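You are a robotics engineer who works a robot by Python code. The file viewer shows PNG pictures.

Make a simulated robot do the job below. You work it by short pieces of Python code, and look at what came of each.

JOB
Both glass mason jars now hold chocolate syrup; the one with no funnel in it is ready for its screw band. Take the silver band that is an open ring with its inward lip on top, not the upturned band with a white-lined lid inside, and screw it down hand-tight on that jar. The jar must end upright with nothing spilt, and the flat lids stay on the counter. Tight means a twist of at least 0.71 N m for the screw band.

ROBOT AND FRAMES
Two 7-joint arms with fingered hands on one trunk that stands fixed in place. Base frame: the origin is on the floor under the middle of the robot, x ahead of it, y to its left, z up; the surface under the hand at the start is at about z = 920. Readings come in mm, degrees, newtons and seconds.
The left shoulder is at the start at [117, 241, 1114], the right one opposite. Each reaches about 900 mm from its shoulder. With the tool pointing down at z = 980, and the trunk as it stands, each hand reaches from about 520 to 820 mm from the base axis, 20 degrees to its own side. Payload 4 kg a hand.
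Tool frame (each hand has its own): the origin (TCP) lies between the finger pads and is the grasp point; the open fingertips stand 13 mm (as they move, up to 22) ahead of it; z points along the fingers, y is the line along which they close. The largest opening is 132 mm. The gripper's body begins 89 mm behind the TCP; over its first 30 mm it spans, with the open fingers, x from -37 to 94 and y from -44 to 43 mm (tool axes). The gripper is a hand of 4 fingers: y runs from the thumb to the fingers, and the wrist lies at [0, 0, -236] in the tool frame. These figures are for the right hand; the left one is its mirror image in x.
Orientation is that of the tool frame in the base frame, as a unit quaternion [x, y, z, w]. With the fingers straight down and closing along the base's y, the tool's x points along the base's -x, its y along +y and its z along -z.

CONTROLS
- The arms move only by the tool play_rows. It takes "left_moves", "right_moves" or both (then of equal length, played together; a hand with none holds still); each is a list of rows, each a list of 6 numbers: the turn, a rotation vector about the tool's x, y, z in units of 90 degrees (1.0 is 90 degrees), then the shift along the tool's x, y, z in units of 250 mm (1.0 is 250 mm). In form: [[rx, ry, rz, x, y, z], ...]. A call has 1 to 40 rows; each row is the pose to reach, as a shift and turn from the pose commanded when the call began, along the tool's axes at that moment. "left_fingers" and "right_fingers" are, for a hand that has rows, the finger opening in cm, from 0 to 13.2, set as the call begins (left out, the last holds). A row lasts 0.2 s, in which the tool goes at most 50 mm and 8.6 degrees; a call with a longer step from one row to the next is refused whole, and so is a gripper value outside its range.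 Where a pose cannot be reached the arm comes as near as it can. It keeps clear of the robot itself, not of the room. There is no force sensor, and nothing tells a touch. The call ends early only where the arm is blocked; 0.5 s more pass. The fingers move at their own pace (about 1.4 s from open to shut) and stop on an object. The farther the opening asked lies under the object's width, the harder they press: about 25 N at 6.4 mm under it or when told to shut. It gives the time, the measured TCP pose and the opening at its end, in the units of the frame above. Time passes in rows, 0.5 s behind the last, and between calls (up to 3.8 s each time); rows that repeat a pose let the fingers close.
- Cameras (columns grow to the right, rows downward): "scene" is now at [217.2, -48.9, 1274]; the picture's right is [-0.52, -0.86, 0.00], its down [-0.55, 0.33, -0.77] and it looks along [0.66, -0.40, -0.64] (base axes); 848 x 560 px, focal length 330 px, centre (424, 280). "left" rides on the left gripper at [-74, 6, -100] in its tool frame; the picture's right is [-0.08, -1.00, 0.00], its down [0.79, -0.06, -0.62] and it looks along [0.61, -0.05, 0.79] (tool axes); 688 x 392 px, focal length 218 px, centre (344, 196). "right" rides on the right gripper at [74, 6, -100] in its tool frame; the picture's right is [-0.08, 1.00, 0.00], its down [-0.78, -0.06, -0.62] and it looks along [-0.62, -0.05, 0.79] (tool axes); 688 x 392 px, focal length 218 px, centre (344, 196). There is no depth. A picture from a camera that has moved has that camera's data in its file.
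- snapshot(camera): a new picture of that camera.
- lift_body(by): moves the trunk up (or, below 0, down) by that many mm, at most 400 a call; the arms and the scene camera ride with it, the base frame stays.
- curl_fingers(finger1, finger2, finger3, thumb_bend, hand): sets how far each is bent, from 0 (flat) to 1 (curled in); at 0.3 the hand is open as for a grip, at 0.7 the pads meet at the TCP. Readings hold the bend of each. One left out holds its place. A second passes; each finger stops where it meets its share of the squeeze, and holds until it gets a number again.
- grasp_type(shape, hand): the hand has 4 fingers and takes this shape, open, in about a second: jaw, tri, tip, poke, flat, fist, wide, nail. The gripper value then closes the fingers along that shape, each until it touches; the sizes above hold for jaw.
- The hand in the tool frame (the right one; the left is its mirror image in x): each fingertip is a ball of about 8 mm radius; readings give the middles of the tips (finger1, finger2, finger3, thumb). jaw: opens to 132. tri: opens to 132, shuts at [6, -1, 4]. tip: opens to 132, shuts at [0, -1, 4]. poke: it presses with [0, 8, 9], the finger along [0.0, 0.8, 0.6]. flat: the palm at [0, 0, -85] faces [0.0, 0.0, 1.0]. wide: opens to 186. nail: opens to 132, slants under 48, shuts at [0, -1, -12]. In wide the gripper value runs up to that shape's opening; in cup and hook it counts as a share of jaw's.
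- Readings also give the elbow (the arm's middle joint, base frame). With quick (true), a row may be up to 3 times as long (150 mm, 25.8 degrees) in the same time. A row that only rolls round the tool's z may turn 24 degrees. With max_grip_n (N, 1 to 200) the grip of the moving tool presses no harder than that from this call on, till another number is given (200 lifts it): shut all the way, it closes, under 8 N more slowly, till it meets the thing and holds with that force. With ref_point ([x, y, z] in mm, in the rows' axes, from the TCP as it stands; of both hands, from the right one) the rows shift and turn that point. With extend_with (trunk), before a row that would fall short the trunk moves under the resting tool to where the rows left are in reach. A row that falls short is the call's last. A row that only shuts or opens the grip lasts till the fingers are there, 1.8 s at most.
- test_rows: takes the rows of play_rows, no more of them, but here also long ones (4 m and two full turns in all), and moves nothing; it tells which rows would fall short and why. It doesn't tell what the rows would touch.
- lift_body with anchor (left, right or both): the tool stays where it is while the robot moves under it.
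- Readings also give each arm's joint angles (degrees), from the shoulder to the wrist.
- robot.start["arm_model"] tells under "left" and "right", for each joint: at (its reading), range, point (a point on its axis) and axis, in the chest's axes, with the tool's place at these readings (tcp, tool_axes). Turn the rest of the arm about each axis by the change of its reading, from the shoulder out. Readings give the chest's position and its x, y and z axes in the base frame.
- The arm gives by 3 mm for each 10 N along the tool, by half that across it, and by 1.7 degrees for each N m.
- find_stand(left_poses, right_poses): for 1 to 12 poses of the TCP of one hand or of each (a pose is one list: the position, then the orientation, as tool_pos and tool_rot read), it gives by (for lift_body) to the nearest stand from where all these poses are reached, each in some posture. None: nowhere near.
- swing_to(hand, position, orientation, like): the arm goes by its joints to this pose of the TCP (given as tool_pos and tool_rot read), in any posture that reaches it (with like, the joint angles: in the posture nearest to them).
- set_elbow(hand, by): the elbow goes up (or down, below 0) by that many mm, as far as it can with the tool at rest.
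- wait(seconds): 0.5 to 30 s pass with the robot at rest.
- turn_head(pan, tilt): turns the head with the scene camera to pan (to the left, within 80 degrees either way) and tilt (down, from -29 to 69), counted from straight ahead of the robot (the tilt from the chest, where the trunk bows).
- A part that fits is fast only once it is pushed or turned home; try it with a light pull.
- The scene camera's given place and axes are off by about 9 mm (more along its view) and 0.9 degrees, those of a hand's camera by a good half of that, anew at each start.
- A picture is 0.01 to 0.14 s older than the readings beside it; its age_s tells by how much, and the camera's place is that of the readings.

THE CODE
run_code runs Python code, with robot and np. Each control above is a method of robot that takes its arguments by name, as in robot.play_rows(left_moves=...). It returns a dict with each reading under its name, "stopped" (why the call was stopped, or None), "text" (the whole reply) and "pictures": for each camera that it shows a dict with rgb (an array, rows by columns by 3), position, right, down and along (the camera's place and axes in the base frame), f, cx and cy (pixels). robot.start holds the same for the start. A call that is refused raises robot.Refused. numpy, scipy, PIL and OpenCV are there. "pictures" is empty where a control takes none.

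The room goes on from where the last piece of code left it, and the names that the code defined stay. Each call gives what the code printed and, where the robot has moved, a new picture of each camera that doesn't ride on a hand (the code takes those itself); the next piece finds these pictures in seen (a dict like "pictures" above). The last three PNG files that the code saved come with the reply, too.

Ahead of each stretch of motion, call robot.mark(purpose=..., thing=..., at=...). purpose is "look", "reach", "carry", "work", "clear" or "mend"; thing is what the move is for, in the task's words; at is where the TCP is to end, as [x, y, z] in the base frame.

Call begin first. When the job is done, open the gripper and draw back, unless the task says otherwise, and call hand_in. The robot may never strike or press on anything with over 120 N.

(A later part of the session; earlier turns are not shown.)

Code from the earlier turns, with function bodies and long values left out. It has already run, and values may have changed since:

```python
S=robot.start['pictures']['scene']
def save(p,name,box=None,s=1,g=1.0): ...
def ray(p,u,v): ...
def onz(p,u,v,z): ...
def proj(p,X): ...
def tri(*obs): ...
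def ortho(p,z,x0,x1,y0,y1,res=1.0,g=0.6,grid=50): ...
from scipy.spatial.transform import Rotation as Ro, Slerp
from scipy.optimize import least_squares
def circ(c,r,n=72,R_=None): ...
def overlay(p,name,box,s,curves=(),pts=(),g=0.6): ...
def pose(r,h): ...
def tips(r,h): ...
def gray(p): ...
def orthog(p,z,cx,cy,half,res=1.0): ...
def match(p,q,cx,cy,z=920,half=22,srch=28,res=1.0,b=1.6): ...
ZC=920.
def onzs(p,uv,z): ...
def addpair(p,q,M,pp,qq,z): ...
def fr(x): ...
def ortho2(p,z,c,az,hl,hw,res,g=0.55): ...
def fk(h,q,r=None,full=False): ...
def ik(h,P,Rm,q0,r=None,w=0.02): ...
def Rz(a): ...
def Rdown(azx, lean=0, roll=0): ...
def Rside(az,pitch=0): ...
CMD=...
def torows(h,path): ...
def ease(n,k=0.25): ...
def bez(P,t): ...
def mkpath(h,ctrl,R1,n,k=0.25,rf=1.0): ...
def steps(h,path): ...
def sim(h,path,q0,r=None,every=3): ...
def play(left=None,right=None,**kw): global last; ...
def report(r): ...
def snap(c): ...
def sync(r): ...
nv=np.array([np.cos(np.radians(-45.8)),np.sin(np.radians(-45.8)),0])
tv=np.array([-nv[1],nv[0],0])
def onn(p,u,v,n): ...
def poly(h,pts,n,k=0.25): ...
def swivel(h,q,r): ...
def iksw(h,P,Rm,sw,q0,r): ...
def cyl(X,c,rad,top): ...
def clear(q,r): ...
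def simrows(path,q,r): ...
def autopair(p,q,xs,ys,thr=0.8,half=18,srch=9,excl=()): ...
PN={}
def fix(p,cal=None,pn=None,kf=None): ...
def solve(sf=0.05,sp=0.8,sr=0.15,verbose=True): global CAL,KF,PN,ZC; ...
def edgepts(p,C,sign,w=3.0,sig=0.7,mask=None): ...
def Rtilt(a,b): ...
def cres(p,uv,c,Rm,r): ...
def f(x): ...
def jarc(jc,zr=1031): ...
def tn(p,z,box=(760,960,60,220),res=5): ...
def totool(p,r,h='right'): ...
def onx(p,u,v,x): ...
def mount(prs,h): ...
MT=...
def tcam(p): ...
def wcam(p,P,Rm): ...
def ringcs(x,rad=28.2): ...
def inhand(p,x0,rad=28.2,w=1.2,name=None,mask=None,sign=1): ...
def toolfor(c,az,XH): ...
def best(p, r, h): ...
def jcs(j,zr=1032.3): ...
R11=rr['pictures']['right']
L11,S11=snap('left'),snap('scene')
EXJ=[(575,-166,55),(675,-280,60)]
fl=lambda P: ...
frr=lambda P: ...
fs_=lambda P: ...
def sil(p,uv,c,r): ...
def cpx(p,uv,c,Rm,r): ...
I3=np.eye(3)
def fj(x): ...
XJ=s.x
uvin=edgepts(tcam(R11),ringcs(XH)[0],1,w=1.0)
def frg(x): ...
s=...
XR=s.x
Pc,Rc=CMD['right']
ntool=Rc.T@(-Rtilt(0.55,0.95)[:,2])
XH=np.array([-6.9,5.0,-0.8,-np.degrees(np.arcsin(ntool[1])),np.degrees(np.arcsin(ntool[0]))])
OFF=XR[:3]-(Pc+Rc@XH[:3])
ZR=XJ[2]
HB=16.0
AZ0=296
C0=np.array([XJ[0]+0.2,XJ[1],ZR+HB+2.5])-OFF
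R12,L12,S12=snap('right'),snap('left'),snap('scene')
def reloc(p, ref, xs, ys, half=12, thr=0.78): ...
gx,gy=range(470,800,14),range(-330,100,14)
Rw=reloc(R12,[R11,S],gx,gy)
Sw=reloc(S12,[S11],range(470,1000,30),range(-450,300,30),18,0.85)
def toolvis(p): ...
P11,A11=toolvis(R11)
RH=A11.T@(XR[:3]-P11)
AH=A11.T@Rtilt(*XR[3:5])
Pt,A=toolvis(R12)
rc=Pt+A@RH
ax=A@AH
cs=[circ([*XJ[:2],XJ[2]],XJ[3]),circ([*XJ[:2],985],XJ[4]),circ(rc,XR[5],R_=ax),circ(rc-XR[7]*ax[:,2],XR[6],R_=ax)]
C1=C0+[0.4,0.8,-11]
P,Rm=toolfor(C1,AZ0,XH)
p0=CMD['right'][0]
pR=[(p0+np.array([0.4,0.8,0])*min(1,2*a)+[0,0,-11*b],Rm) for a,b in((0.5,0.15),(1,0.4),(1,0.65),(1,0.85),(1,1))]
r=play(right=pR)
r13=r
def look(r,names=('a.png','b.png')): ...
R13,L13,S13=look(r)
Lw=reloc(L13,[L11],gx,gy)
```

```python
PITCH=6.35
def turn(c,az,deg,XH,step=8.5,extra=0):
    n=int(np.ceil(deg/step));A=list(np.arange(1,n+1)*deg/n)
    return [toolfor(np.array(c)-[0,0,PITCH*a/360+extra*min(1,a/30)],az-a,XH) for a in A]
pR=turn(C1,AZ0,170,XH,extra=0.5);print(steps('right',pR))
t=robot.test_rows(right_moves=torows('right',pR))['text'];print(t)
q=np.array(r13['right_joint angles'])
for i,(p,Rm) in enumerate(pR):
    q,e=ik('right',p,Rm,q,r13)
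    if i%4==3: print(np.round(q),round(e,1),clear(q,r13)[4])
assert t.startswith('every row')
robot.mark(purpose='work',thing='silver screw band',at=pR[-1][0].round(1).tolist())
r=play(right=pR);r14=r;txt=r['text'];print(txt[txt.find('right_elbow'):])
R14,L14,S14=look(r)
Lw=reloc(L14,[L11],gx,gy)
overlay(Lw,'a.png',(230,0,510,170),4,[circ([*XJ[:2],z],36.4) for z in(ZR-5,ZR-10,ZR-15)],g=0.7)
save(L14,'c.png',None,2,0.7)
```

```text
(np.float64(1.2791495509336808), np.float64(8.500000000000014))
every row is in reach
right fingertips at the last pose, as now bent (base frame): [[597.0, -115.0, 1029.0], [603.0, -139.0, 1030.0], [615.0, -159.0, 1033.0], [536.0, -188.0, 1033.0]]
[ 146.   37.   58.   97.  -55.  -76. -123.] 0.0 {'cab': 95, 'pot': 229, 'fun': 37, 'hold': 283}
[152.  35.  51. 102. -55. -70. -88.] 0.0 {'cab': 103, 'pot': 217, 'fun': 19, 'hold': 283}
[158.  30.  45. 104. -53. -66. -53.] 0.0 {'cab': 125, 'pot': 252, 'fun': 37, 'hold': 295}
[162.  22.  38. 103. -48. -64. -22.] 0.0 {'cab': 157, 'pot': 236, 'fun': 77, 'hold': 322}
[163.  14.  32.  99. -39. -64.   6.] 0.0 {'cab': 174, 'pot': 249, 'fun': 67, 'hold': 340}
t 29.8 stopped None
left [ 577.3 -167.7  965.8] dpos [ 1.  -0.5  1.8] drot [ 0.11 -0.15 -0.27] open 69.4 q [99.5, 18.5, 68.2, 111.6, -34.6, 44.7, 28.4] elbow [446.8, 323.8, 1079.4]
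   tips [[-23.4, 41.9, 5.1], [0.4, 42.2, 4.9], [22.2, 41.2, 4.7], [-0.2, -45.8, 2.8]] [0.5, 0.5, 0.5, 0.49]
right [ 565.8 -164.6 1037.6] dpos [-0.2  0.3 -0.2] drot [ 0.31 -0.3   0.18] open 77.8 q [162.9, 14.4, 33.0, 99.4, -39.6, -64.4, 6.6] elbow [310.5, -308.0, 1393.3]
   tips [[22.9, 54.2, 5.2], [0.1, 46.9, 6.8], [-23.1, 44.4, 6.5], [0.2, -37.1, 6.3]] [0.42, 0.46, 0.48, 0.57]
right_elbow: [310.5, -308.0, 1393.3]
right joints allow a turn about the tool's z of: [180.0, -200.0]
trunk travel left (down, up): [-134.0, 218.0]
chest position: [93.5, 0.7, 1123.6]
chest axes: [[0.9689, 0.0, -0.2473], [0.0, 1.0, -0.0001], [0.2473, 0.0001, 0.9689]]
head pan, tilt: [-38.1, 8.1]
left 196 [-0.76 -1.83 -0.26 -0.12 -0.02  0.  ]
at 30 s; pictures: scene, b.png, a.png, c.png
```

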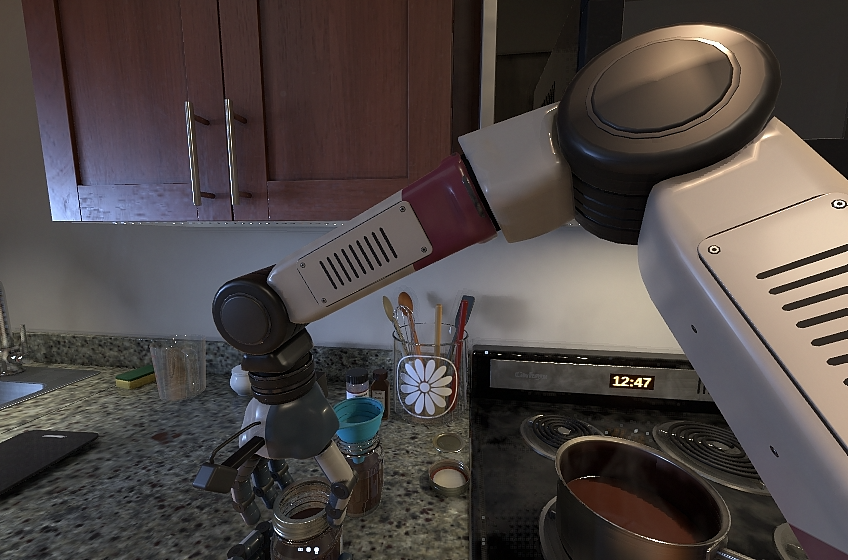

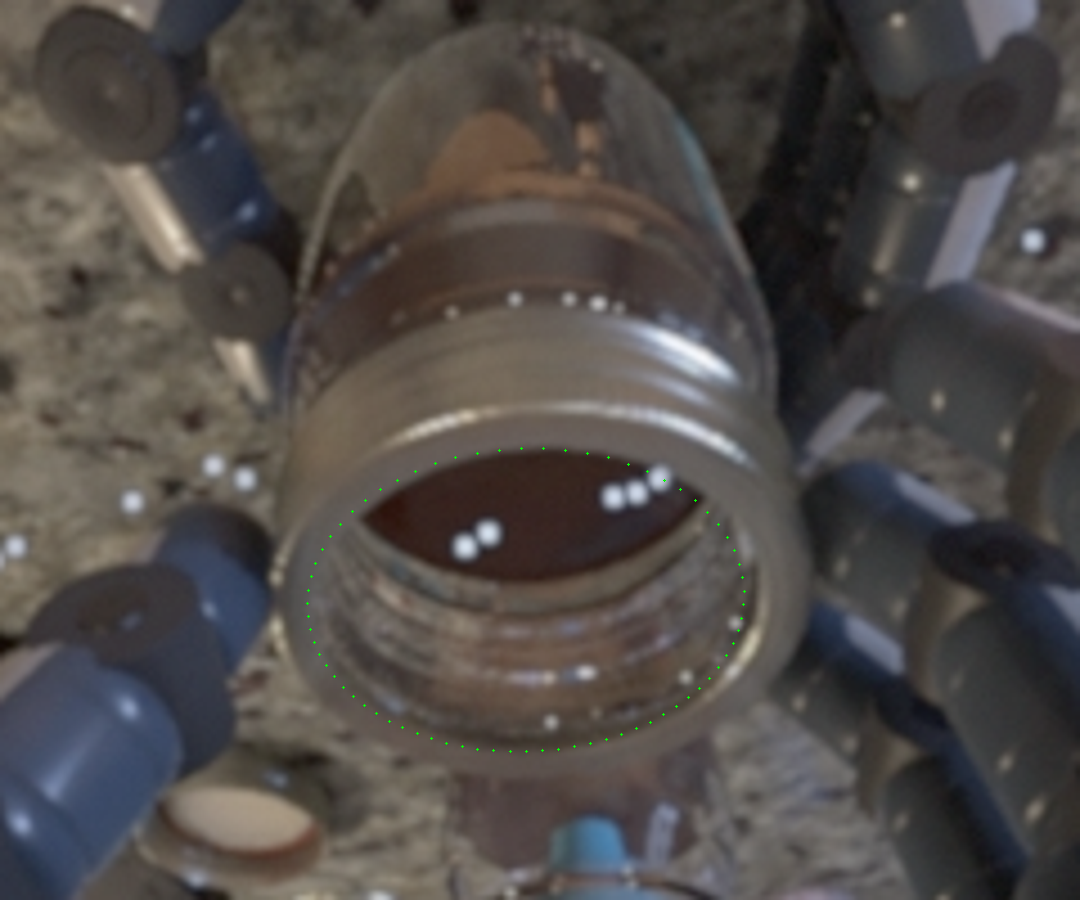

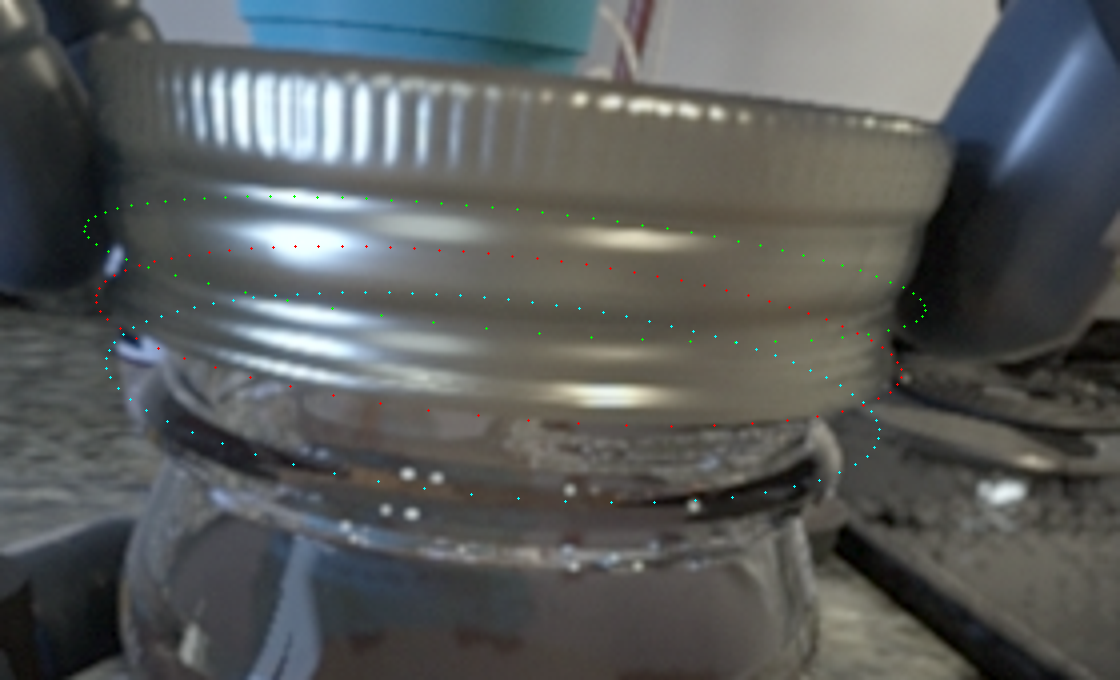

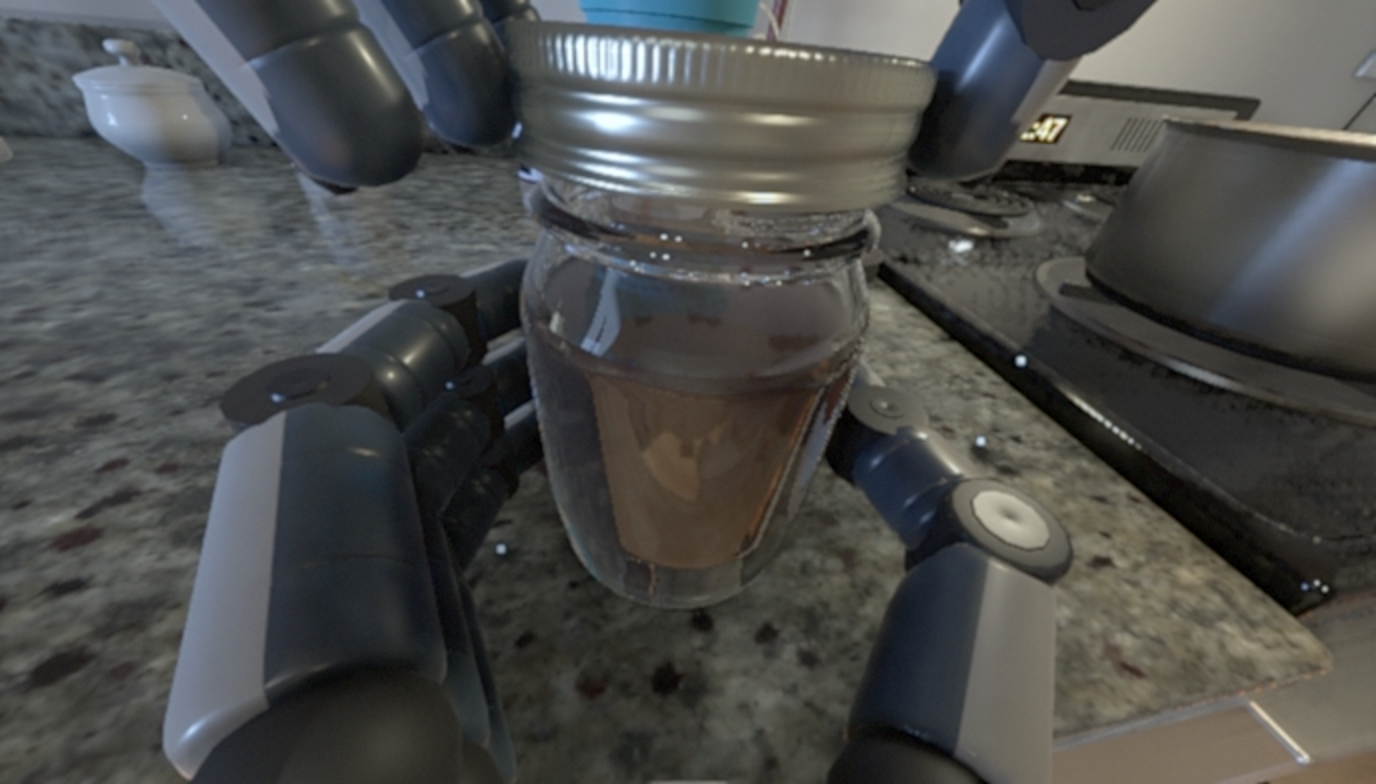

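```python
x13=inhand(R13,XH,w=1.2)
q=tcam(R14);mp14=np.array([[545,447],[450,462],[370,510],[325,590],[350,680],[440,738],[540,750],[660,722],[735,655],[760,575],[720,505],[630,460]])/4.5+[240,60]
s=least_squares(lambda y:cres(q,mp14,y[:3],Rtilt(*y[3:5]),28.2),XH);print(s.x.round(2),s.fun.round(1));x14=s.x
overlay(q,'a.png',(280,115,440,250),7,ringcs(x14))
for nm,r_,p_,x_ in(('13',r13,R13,x13),('14',r14,R14,x14)):
    P,Rm=pose(r_,'right');pos,A=MT['right'];Pp=p_['position']-Rm@pos
    print(nm,'centre by readings',((P+Pp)/2+Rm@x_[:3]).round(1),'axis',(Rm@Rtilt(*x_[3:5]))[:,2].round(3))
print('commanded centre',C1.round(1),(C1-[0,0,3.5]).round(1))
CC=np.array([C1[0],C1[1]])
qq=np.array(r14['right_joint angles'])
def simroll(q,az0,az1,z,step):
    for a in np.arange(az0,az1+step*0.01,step):
        q,e=ik('right',np.array([*CC,z]),Rdown(a),q,r14)
        if abs((a-az0)%(3*abs(step)))<1e-6: print(round(a),np.round(q),round(e,1),round(swivel('right',q,r14)),fk('right',q,r14,True)[2][3].round())
    return q
qq=simroll(qq,126,296,1039,17);print(np.round(qq));simroll(qq,296,-24,1037,-20)
```

```text
in hand [-6.3   5.16 -1.08 -1.78  8.62] 61 0.12
[-7.46  7.44  0.46 -0.36  7.6 ] [-0.   0.3  0.  -0.2 -0.   0.1 -0.1  0.2 -0.4  0.4  0.1 -0.4]
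13 centre by readings [ 573.9 -167.6 1044.2] axis [-0.008 -0.019 -1.   ]
14 centre by readings [ 575.5 -166.3 1038.2] axis [-0.004 -0.005 -1.   ]
commanded centre [ 574.1 -167.4 1043. ] [ 574.1 -167.4 1039.5]
126 [159.  19.  34.  95. -36. -67.   1.] 0.0 35 [ 323. -336. 1375.]
177 [154.  25.  44.  95. -46. -73. -43.] 0.0 46 [ 337. -367. 1348.]
228 [148.  29.  53.  95. -53. -78. -89.] 0.0 55 [ 349. -388. 1322.]
279 [ 143.   32.   61.   95.  -58.  -83. -137.] 0.0 63 [ 359. -401. 1298.]
[ 141.   33.   64.   95.  -60.  -84. -153.]
296 [ 141.   33.   64.   95.  -60.  -84. -153.] 0.0 65 [ 363. -405. 1290.]
236 [148.  30.  54.  95. -54. -78. -97.] 0.0 56 [ 350. -389. 1319.]
176 [155.  24.  43.  95. -44. -72. -43.] 0.0 44 [ 335. -362. 1352.]
116 [161.  16.  30.  95. -31. -65.   8.] 0.0 29 [ 317. -319. 1385.]
56 [166.   5.  17.  95. -14. -60.  54.] 0.0 12 [ 300. -259. 1407.]
-4 [168.  -8.   4.  95.   6. -59.  98.] 0.0 -5 [ 288. -192. 1411.]
at 30 s; pictures: a.png
```

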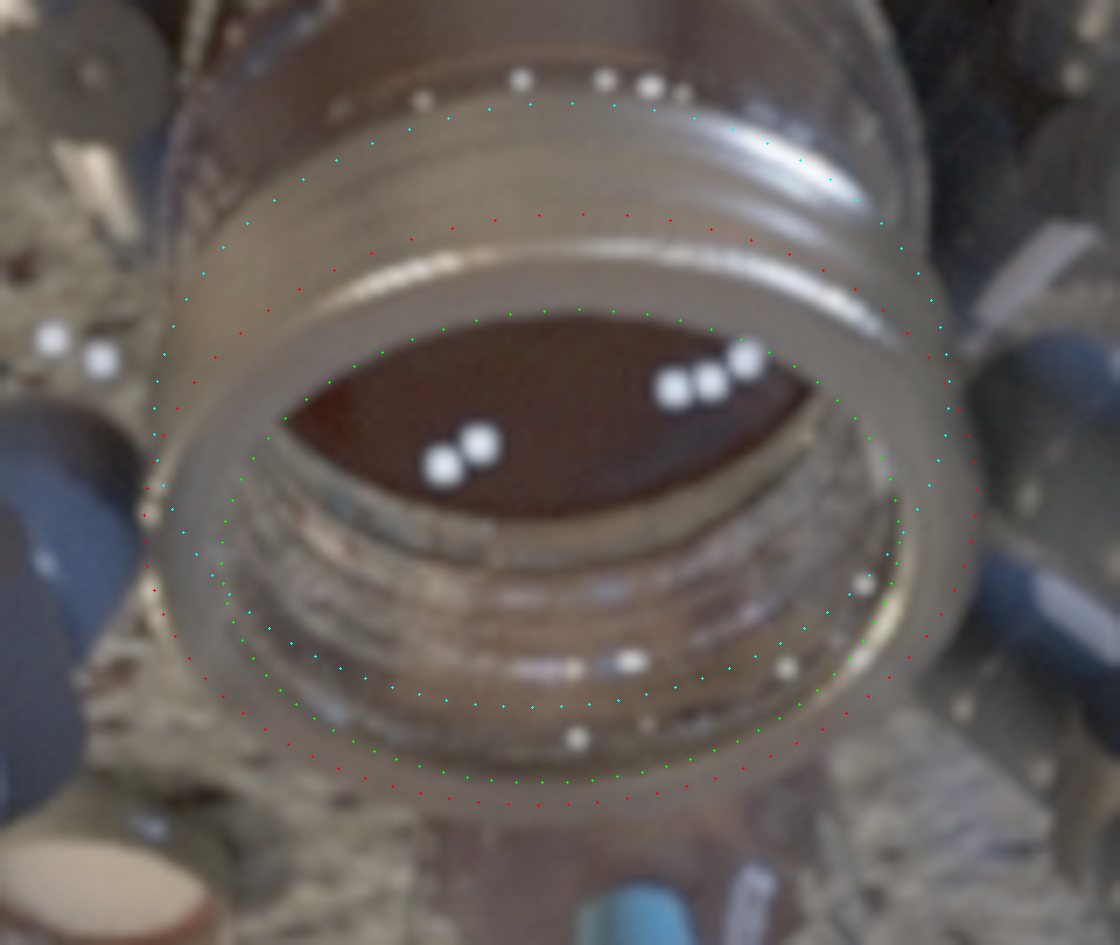

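```python
CC=np.array([574.6,-167.0]);ZG=1039.0;AZ1=300
p0,R0=CMD['right'];Pg2=np.array([*CC,ZG]);sl=Slerp([0,1],Ro.from_matrix([R0,Rdown(136)]))
pR=[(p0+(Pg2-p0)*a,sl(a).as_matrix()) for a in(0.45,1)]+[(Pg2,Rdown(a)) for a in(152,175,198,221,244,267,288,AZ1)]
t=robot.test_rows(right_moves=torows('right',pR))['text'];print(t);assert t.startswith('every row')
robot.mark(purpose='reach',thing='silver screw band (new grip, wrist wound back)',at=Pg2.tolist())
r=robot.curl_fingers(finger2=0.41,finger3=0.41,thumb_bend=0.43,hand='right');report(r)
tp=np.array(r['right_fingertips'])
if tp[1,1]>50 and tp[3,1]<-48 and tp[:,1].max()<64 and tp[3,1]>-68:
    r=play(right=pR);txt=r['text'];print(txt[txt.find('right_elbow'):])
r15=r
R15,L15,S15=look(r)
Lw=reloc(L15,[L11],gx,gy)
overlay(Lw,'a.png',(200,0,540,170),3.5,[circ([*XJ[:2],z],36.4) for z in(ZR-5,ZR-10,ZR-15)],g=0.7)
overlay(tcam(R15),'b.png',(220,60,500,260),4.5,ringcs(np.array([0,0,-1.5,0,0])),g=0.7)
```

```text
every row is in reach
right fingertips at the last pose, as now bent (base frame): [[539.0, -214.0, 1034.0], [534.0, -190.0, 1032.0], [525.0, -169.0, 1032.0], [607.0, -148.0, 1033.0]]
t 31.1 stopped None
left [ 576.6 -167.3  965. ] dpos [ 0.3 -0.1  1. ] drot [ 0.18 -0.18 -0.34] open 69.3 q [99.4, 18.6, 68.2, 111.8, -34.7, 44.9, 28.3] elbow [447.0, 322.3, 1078.6]
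   tips [[-23.4, 41.9, 5.1], [0.4, 42.2, 4.9], [22.2, 41.2, 4.7], [-0.2, -45.8, 2.8]] [0.5, 0.5, 0.5, 0.49]
right [ 566.4 -164.9 1038.2] dpos [ 0.4 -0.   0.4] drot [ 0.15 -0.09  0.26] open 95.5 q [162.8, 14.2, 32.9, 99.3, -39.6, -64.5, 6.5] elbow [309.2, -309.5, 1393.6]
   tips [[22.9, 54.2, 5.2], [-0.3, 57.8, 6.2], [-22.6, 55.8, 6.4], [0.0, -54.4, 5.2]] [0.42, 0.41, 0.41, 0.42]
t 33.6 stopped None
left [ 576.5 -166.9  965. ] dpos [0.2 0.3 1. ] drot [ 0.14 -0.07 -0.09] open 69.3 q [100.4, 18.8, 68.3, 112.6, -33.8, 45.3, 27.7] elbow [446.3, 325.4, 1077.9]
   tips [[-23.4, 41.9, 5.1], [0.4, 42.2, 4.9], [22.2, 41.2, 4.7], [-0.2, -45.8, 2.8]] [0.5, 0.5, 0.5, 0.49]
right [ 575.3 -166.4 1039.9] dpos [0.7 0.6 0.9] drot [-0.04  0.16  0.16] open 94.8 q [142.1, 33.1, 64.7, 94.8, -59.8, -85.2, -156.7] elbow [364.4, -403.9, 1287.1]
   tips [[22.9, 54.2, 5.2], [-0.3, 57.8, 6.2], [-22.6, 55.8, 6.4], [0.0, -54.4, 5.2]] [0.42, 0.41, 0.41, 0.42]
right_elbow: [364.4, -403.9, 1287.1]
right joints allow a turn about the tool's z of: [360.0, -20.0]
trunk travel left (down, up): [-134.0, 218.0]
chest position: [96.4, 0.2, 1121.1]
chest axes: [[0.9663, 0.0, -0.2576], [0.0, 1.0, 0.0], [0.2576, 0.0, 0.9663]]
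head pan, tilt: [-38.1, 8.1]
left 233 [-0.72 -0.18  0.9   0.14  0.17 -0.04]
at 34 s; pictures: scene, a.png, b.png
```

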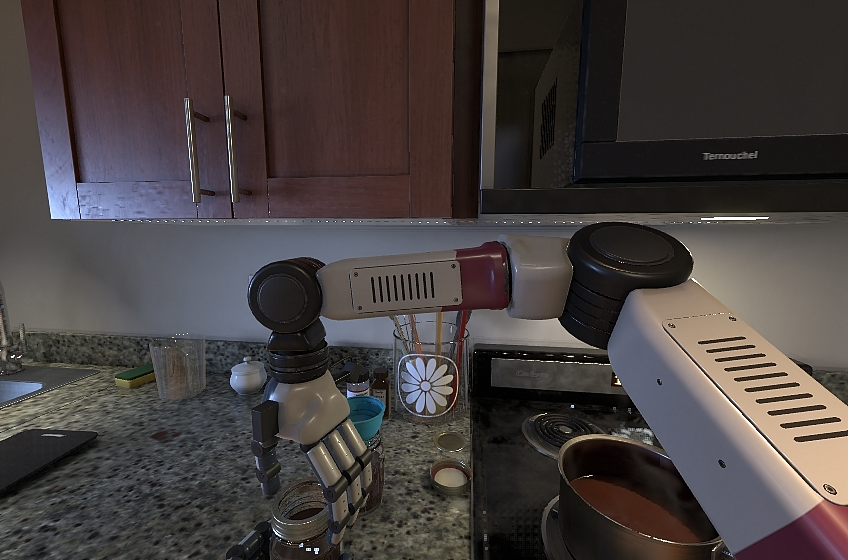

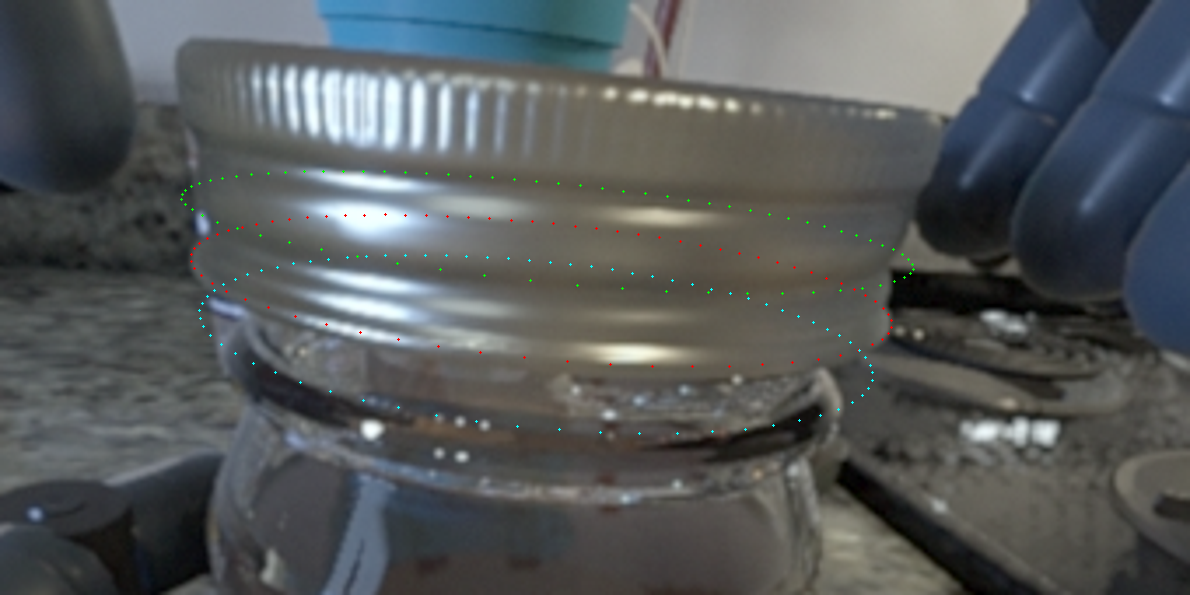

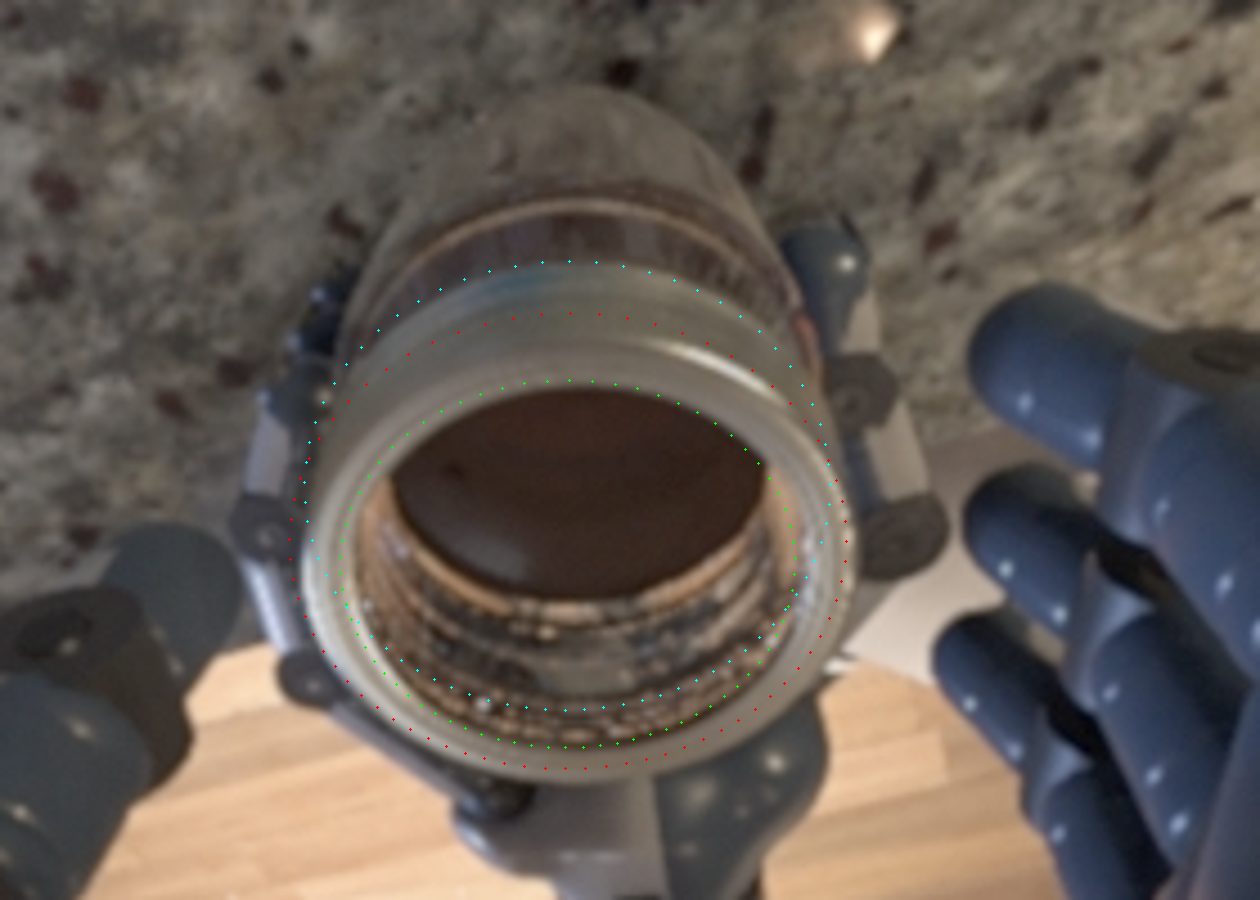

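```python
XH2=np.array([-0.2,0.8,-1.5,0,0]);Pc,Rc=CMD['right'];C2=Pc+Rc@XH2[:3];DONE=0.
def tpose(a): return toolfor(C2-[0,0,PITCH*a/360],AZ1-a,XH2)
A=[0,8,24,44,64,84,104,124,143,159,170]
pR=[CMD['right']]+[tpose(a) for a in A[1:]]
robot.mark(purpose='work',thing='silver screw band',at=pR[-1][0].round(1).tolist())
try: r=play(right=pR,right_fingers=0,max_grip_n=200)
except robot.Refused as e:
    print('refused',e);raise
DONE=170.;r16=r;txt=r['text'];print(txt[txt.find('right_elbow'):])
def look2(r):
    Rp,Lp,Sp=snap('right'),snap('left'),snap('scene')
    Lw=reloc(Lp,[L11],gx,gy)
    overlay(Lw,'a.png',(200,0,540,200),3.5,[circ([*XJ[:2],z],36.4) for z in(ZR-10,ZR-15)],g=0.7)
    overlay(tcam(Rp),'b.png',(220,60,500,260),4,ringcs(XH2)[:1],g=0.7)
    return Rp,Lp,Sp
R16,L16,S16=look2(r)
```

```text
t 37.8 stopped None
left [ 578.2 -170.3  965.8] dpos [ 1.9 -3.1  1.8] drot [ 0.29  0.03 -1.68] open 65.5 q [100.1, 18.6, 68.5, 111.2, -35.0, 42.8, 29.0] elbow [446.1, 324.2, 1078.5]
   tips [[-23.0, 41.2, 6.0], [0.0, 41.4, 5.8], [23.1, 39.6, 6.0], [-0.4, -43.7, 2.4]] [0.5, 0.5, 0.5, 0.5]
right [ 573.1 -163.9 1036.8] dpos [0.  3.7 0.8] drot [ 0.46 -0.09  1.33] open 59.8 q [159.5, 19.9, 35.7, 95.7, -37.1, -67.2, -2.6] elbow [324.6, -343.3, 1370.6]
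   tips [[23.3, 33.2, 4.9], [0.5, 42.7, 4.8], [-23.1, 35.8, 5.6], [0.3, -41.7, 3.6]] [0.55, 0.49, 0.53, 0.51]
right_elbow: [324.6, -343.3, 1370.6]
right joints allow a turn about the tool's z of: [190.0, -190.0]
trunk travel left (down, up): [-134.0, 218.0]
chest position: [95.8, 0.2, 1121.6]
chest axes: [[0.9676, 0.0, -0.2524], [0.0, 1.0, 0.0], [0.2524, 0.0, 0.9676]]
head pan, tilt: [-38.1, 8.1]
left 60 [-1.76 -0.88 -0.38  0.19  0.29  0.1 ]
at 38 s; pictures: scene, a.png, b.png
```

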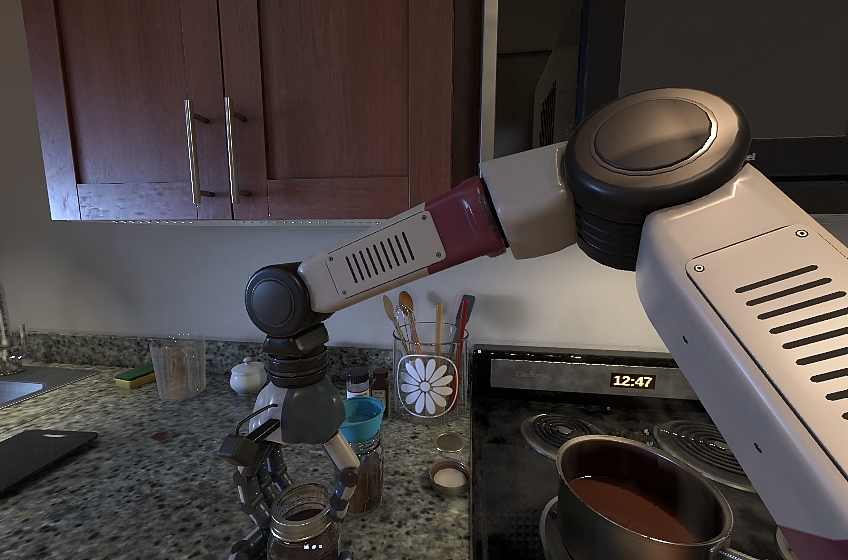

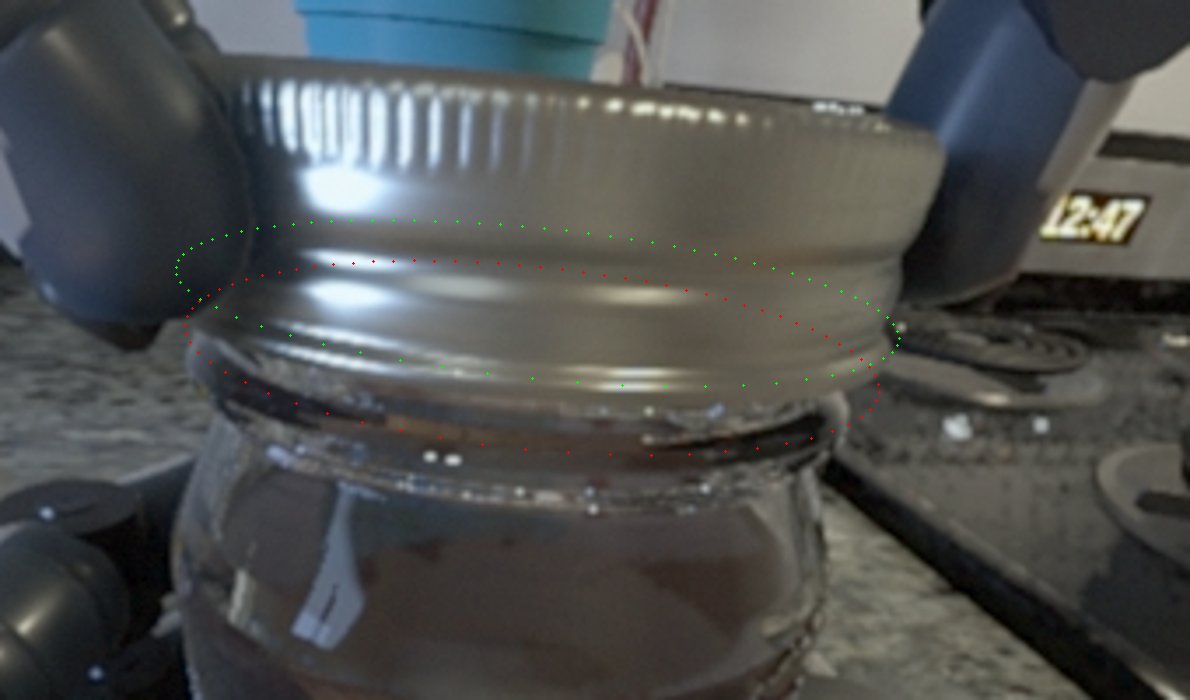

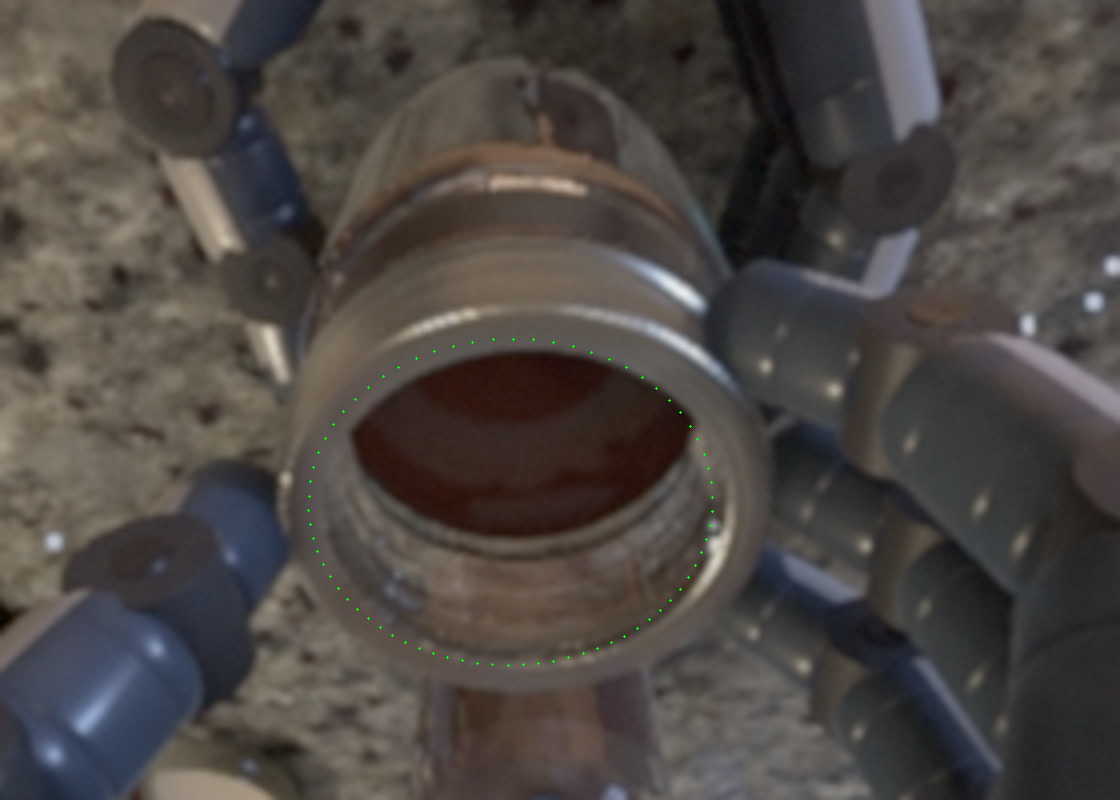

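```python
i1=overlay(L15,None,(245,5,485,165),5,g=0.65);i2=overlay(L16,None,(235,5,475,165),5,g=0.65)
i1.save('a.png');i2.save('b.png');save(L16,'c.png',None,2,0.7)
for nm,p_,r_,h in(('L15',L15,r15,'left'),('L16',L16,r16,'left'),('R15',R15,r15,'right'),('R16',R16,r16,'right')):
    pos,A=MT[h];Rc=Ro.from_matrix(np.c_[p_['right'],p_['down'],p_['along']]@A.T).as_matrix()
    ref=CMD[h][1] if nm!='R15' else Rdown(AZ1)
    print(nm,(p_['position']-Rc@pos).round(1),np.degrees(Ro.from_matrix(Rc@ref.T).as_rotvec()).round(2))
```

```text
L15 [ 576.3 -167.4  966.1] [ 0.16 -0.18 -0.2 ]
L16 [ 577.  -171.2  965.1] [ 0.29  0.03 -1.64]
R15 [ 574.9 -164.8 1039. ] [-0.05  0.25  0.07]
R16 [ 572.7 -162.9 1037. ] [ 0.49 -0.26  1.38]
at 38 s; pictures: a.png, b.png, c.png
```

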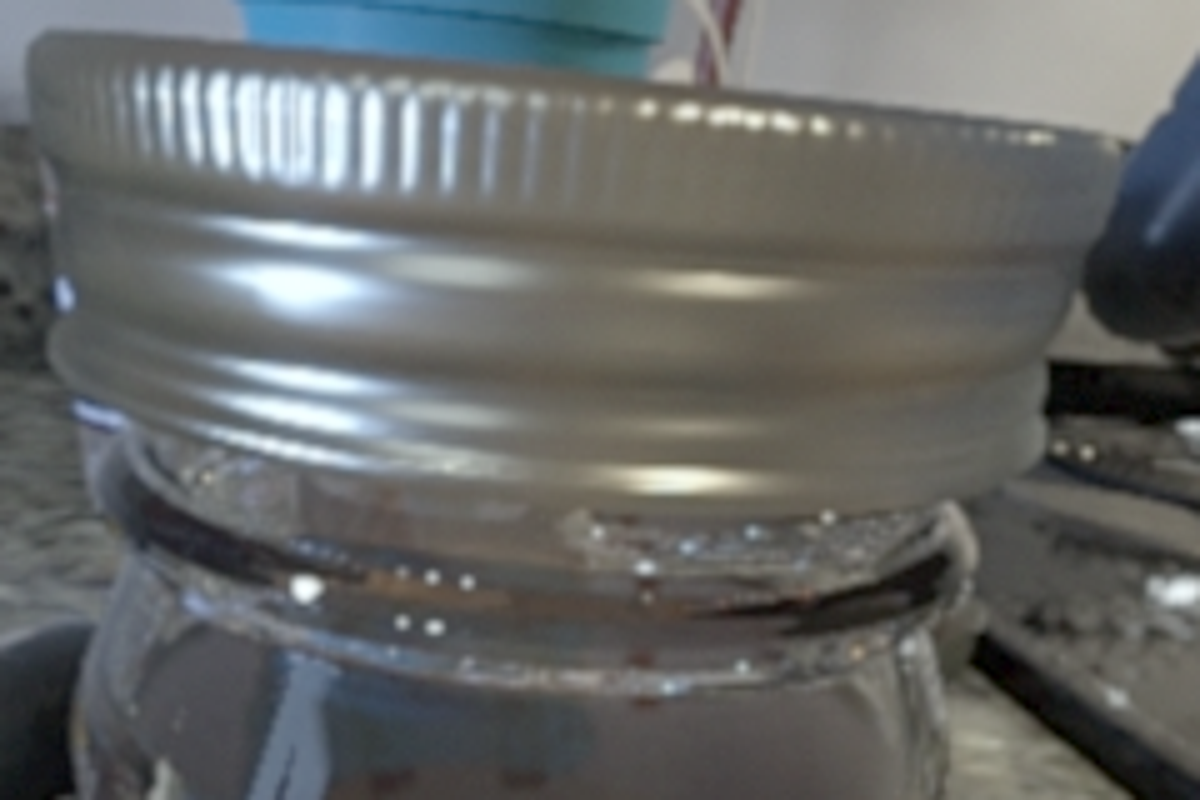

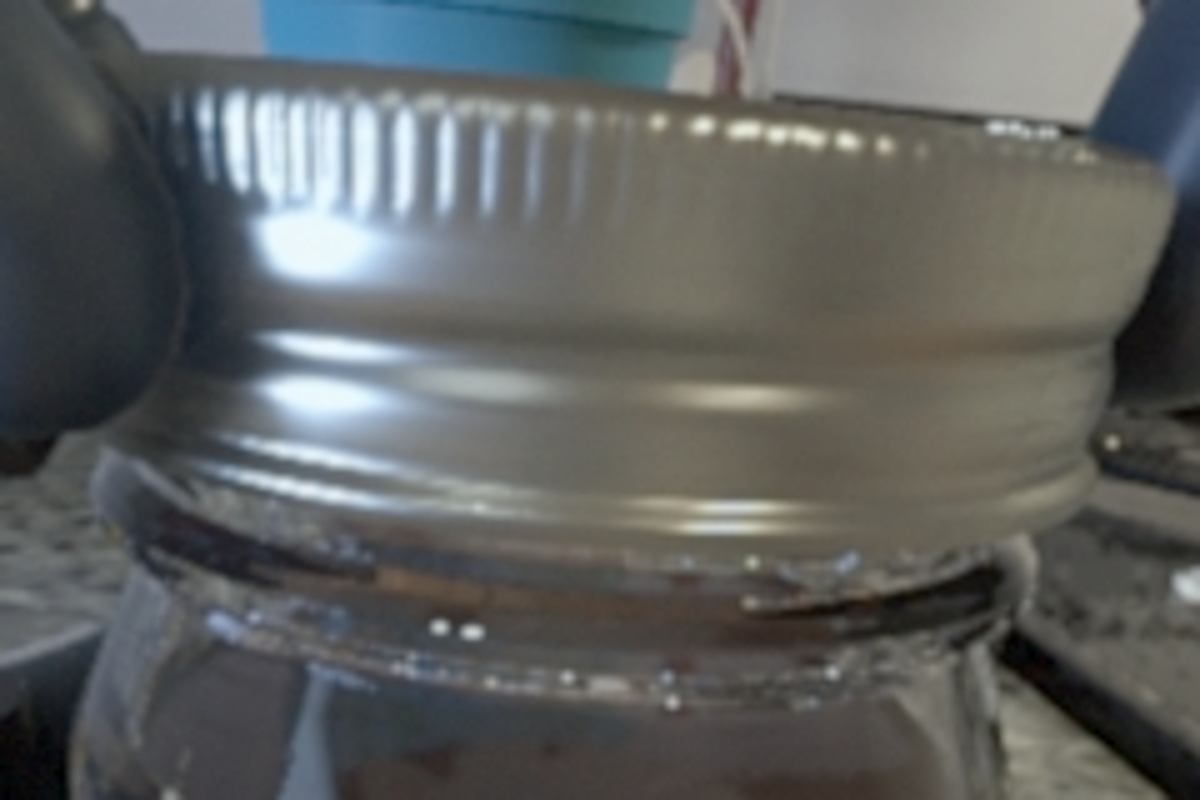

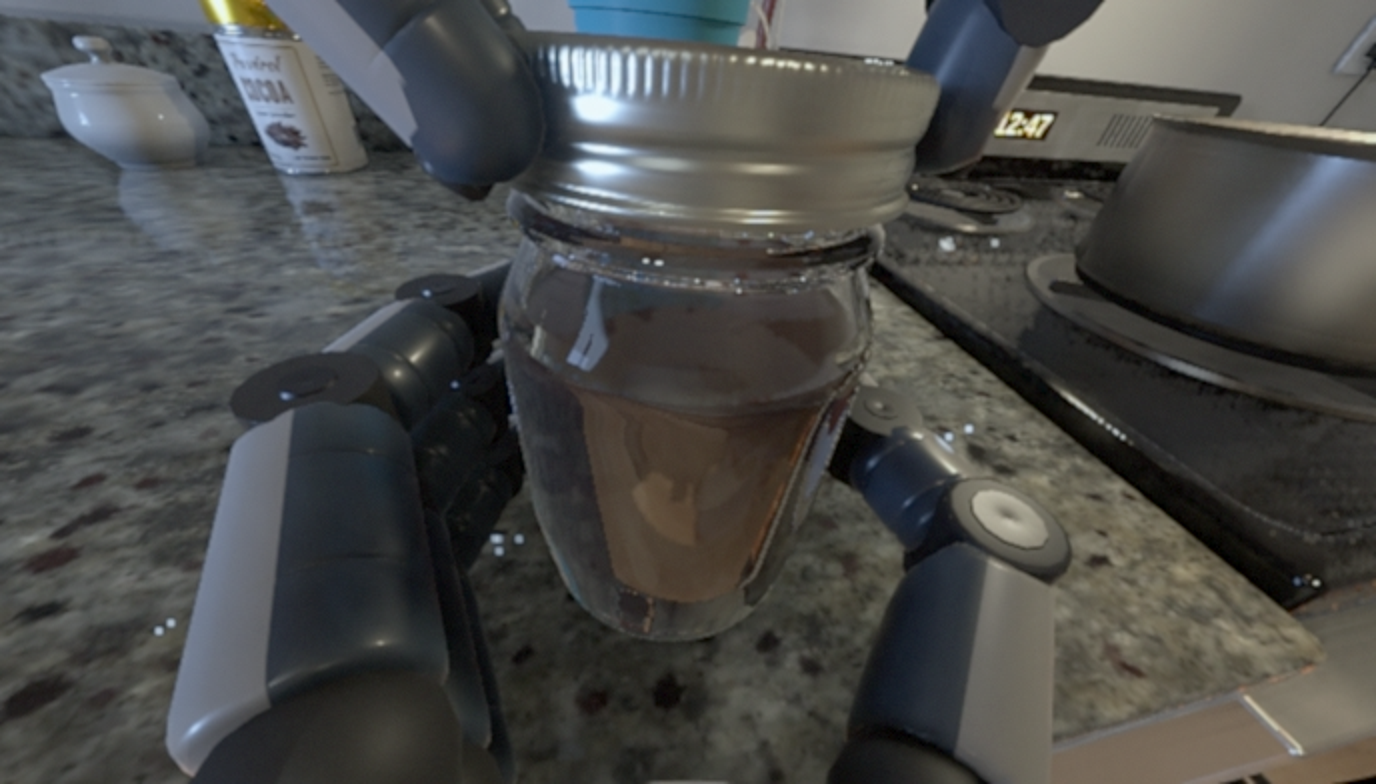

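```python
def jarfit(p,left,right,bottom,bead,x0,rb=None,hb=None):
    q=tcam(p)
    def f(x):
        # axis through (0,y,z) in the left tool frame, direction up = -x tilted
        c=np.array([0,x[0],x[1]]);a=np.array([-1,np.radians(x[2]),np.radians(x[3])]);a/=np.linalg.norm(a);r=[]
        def dist(uv):
            o,d=ray(q,*uv);n=np.cross(d,a);n/=np.linalg.norm(n);return abs((c-o)@n)
        r+=[dist(u)-(rb or x[4]) for u in left+right]
        r+=[dist(u)-(hb or x[5]) for u in bead]
        return np.array(r)
    return f
def silpts(p,pts,sign_dx,w=3):
    return [tuple(np.array(u)/2) for u in pts]
overlay(L15,'a.png',(235,90,455,330),4.5,g=0.6);overlay(L16,'b.png',(235,90,455,330),4.5,g=0.6)
Sw=reloc(S16,[S11],range(470,1000,30),range(-450,300,30),18,0.85)
overlay(Sw,'c.png',(235,460,365,560),8,[circ([*XJ[:2],ZR+3.5],35),circ([*XJ[:2],990],39.4)])
```

```text
scene 88 [-0.19 -0.07  0.32 -0.02 -0.   -0.  ]
at 38 s; pictures: a.png, b.png, c.png
```

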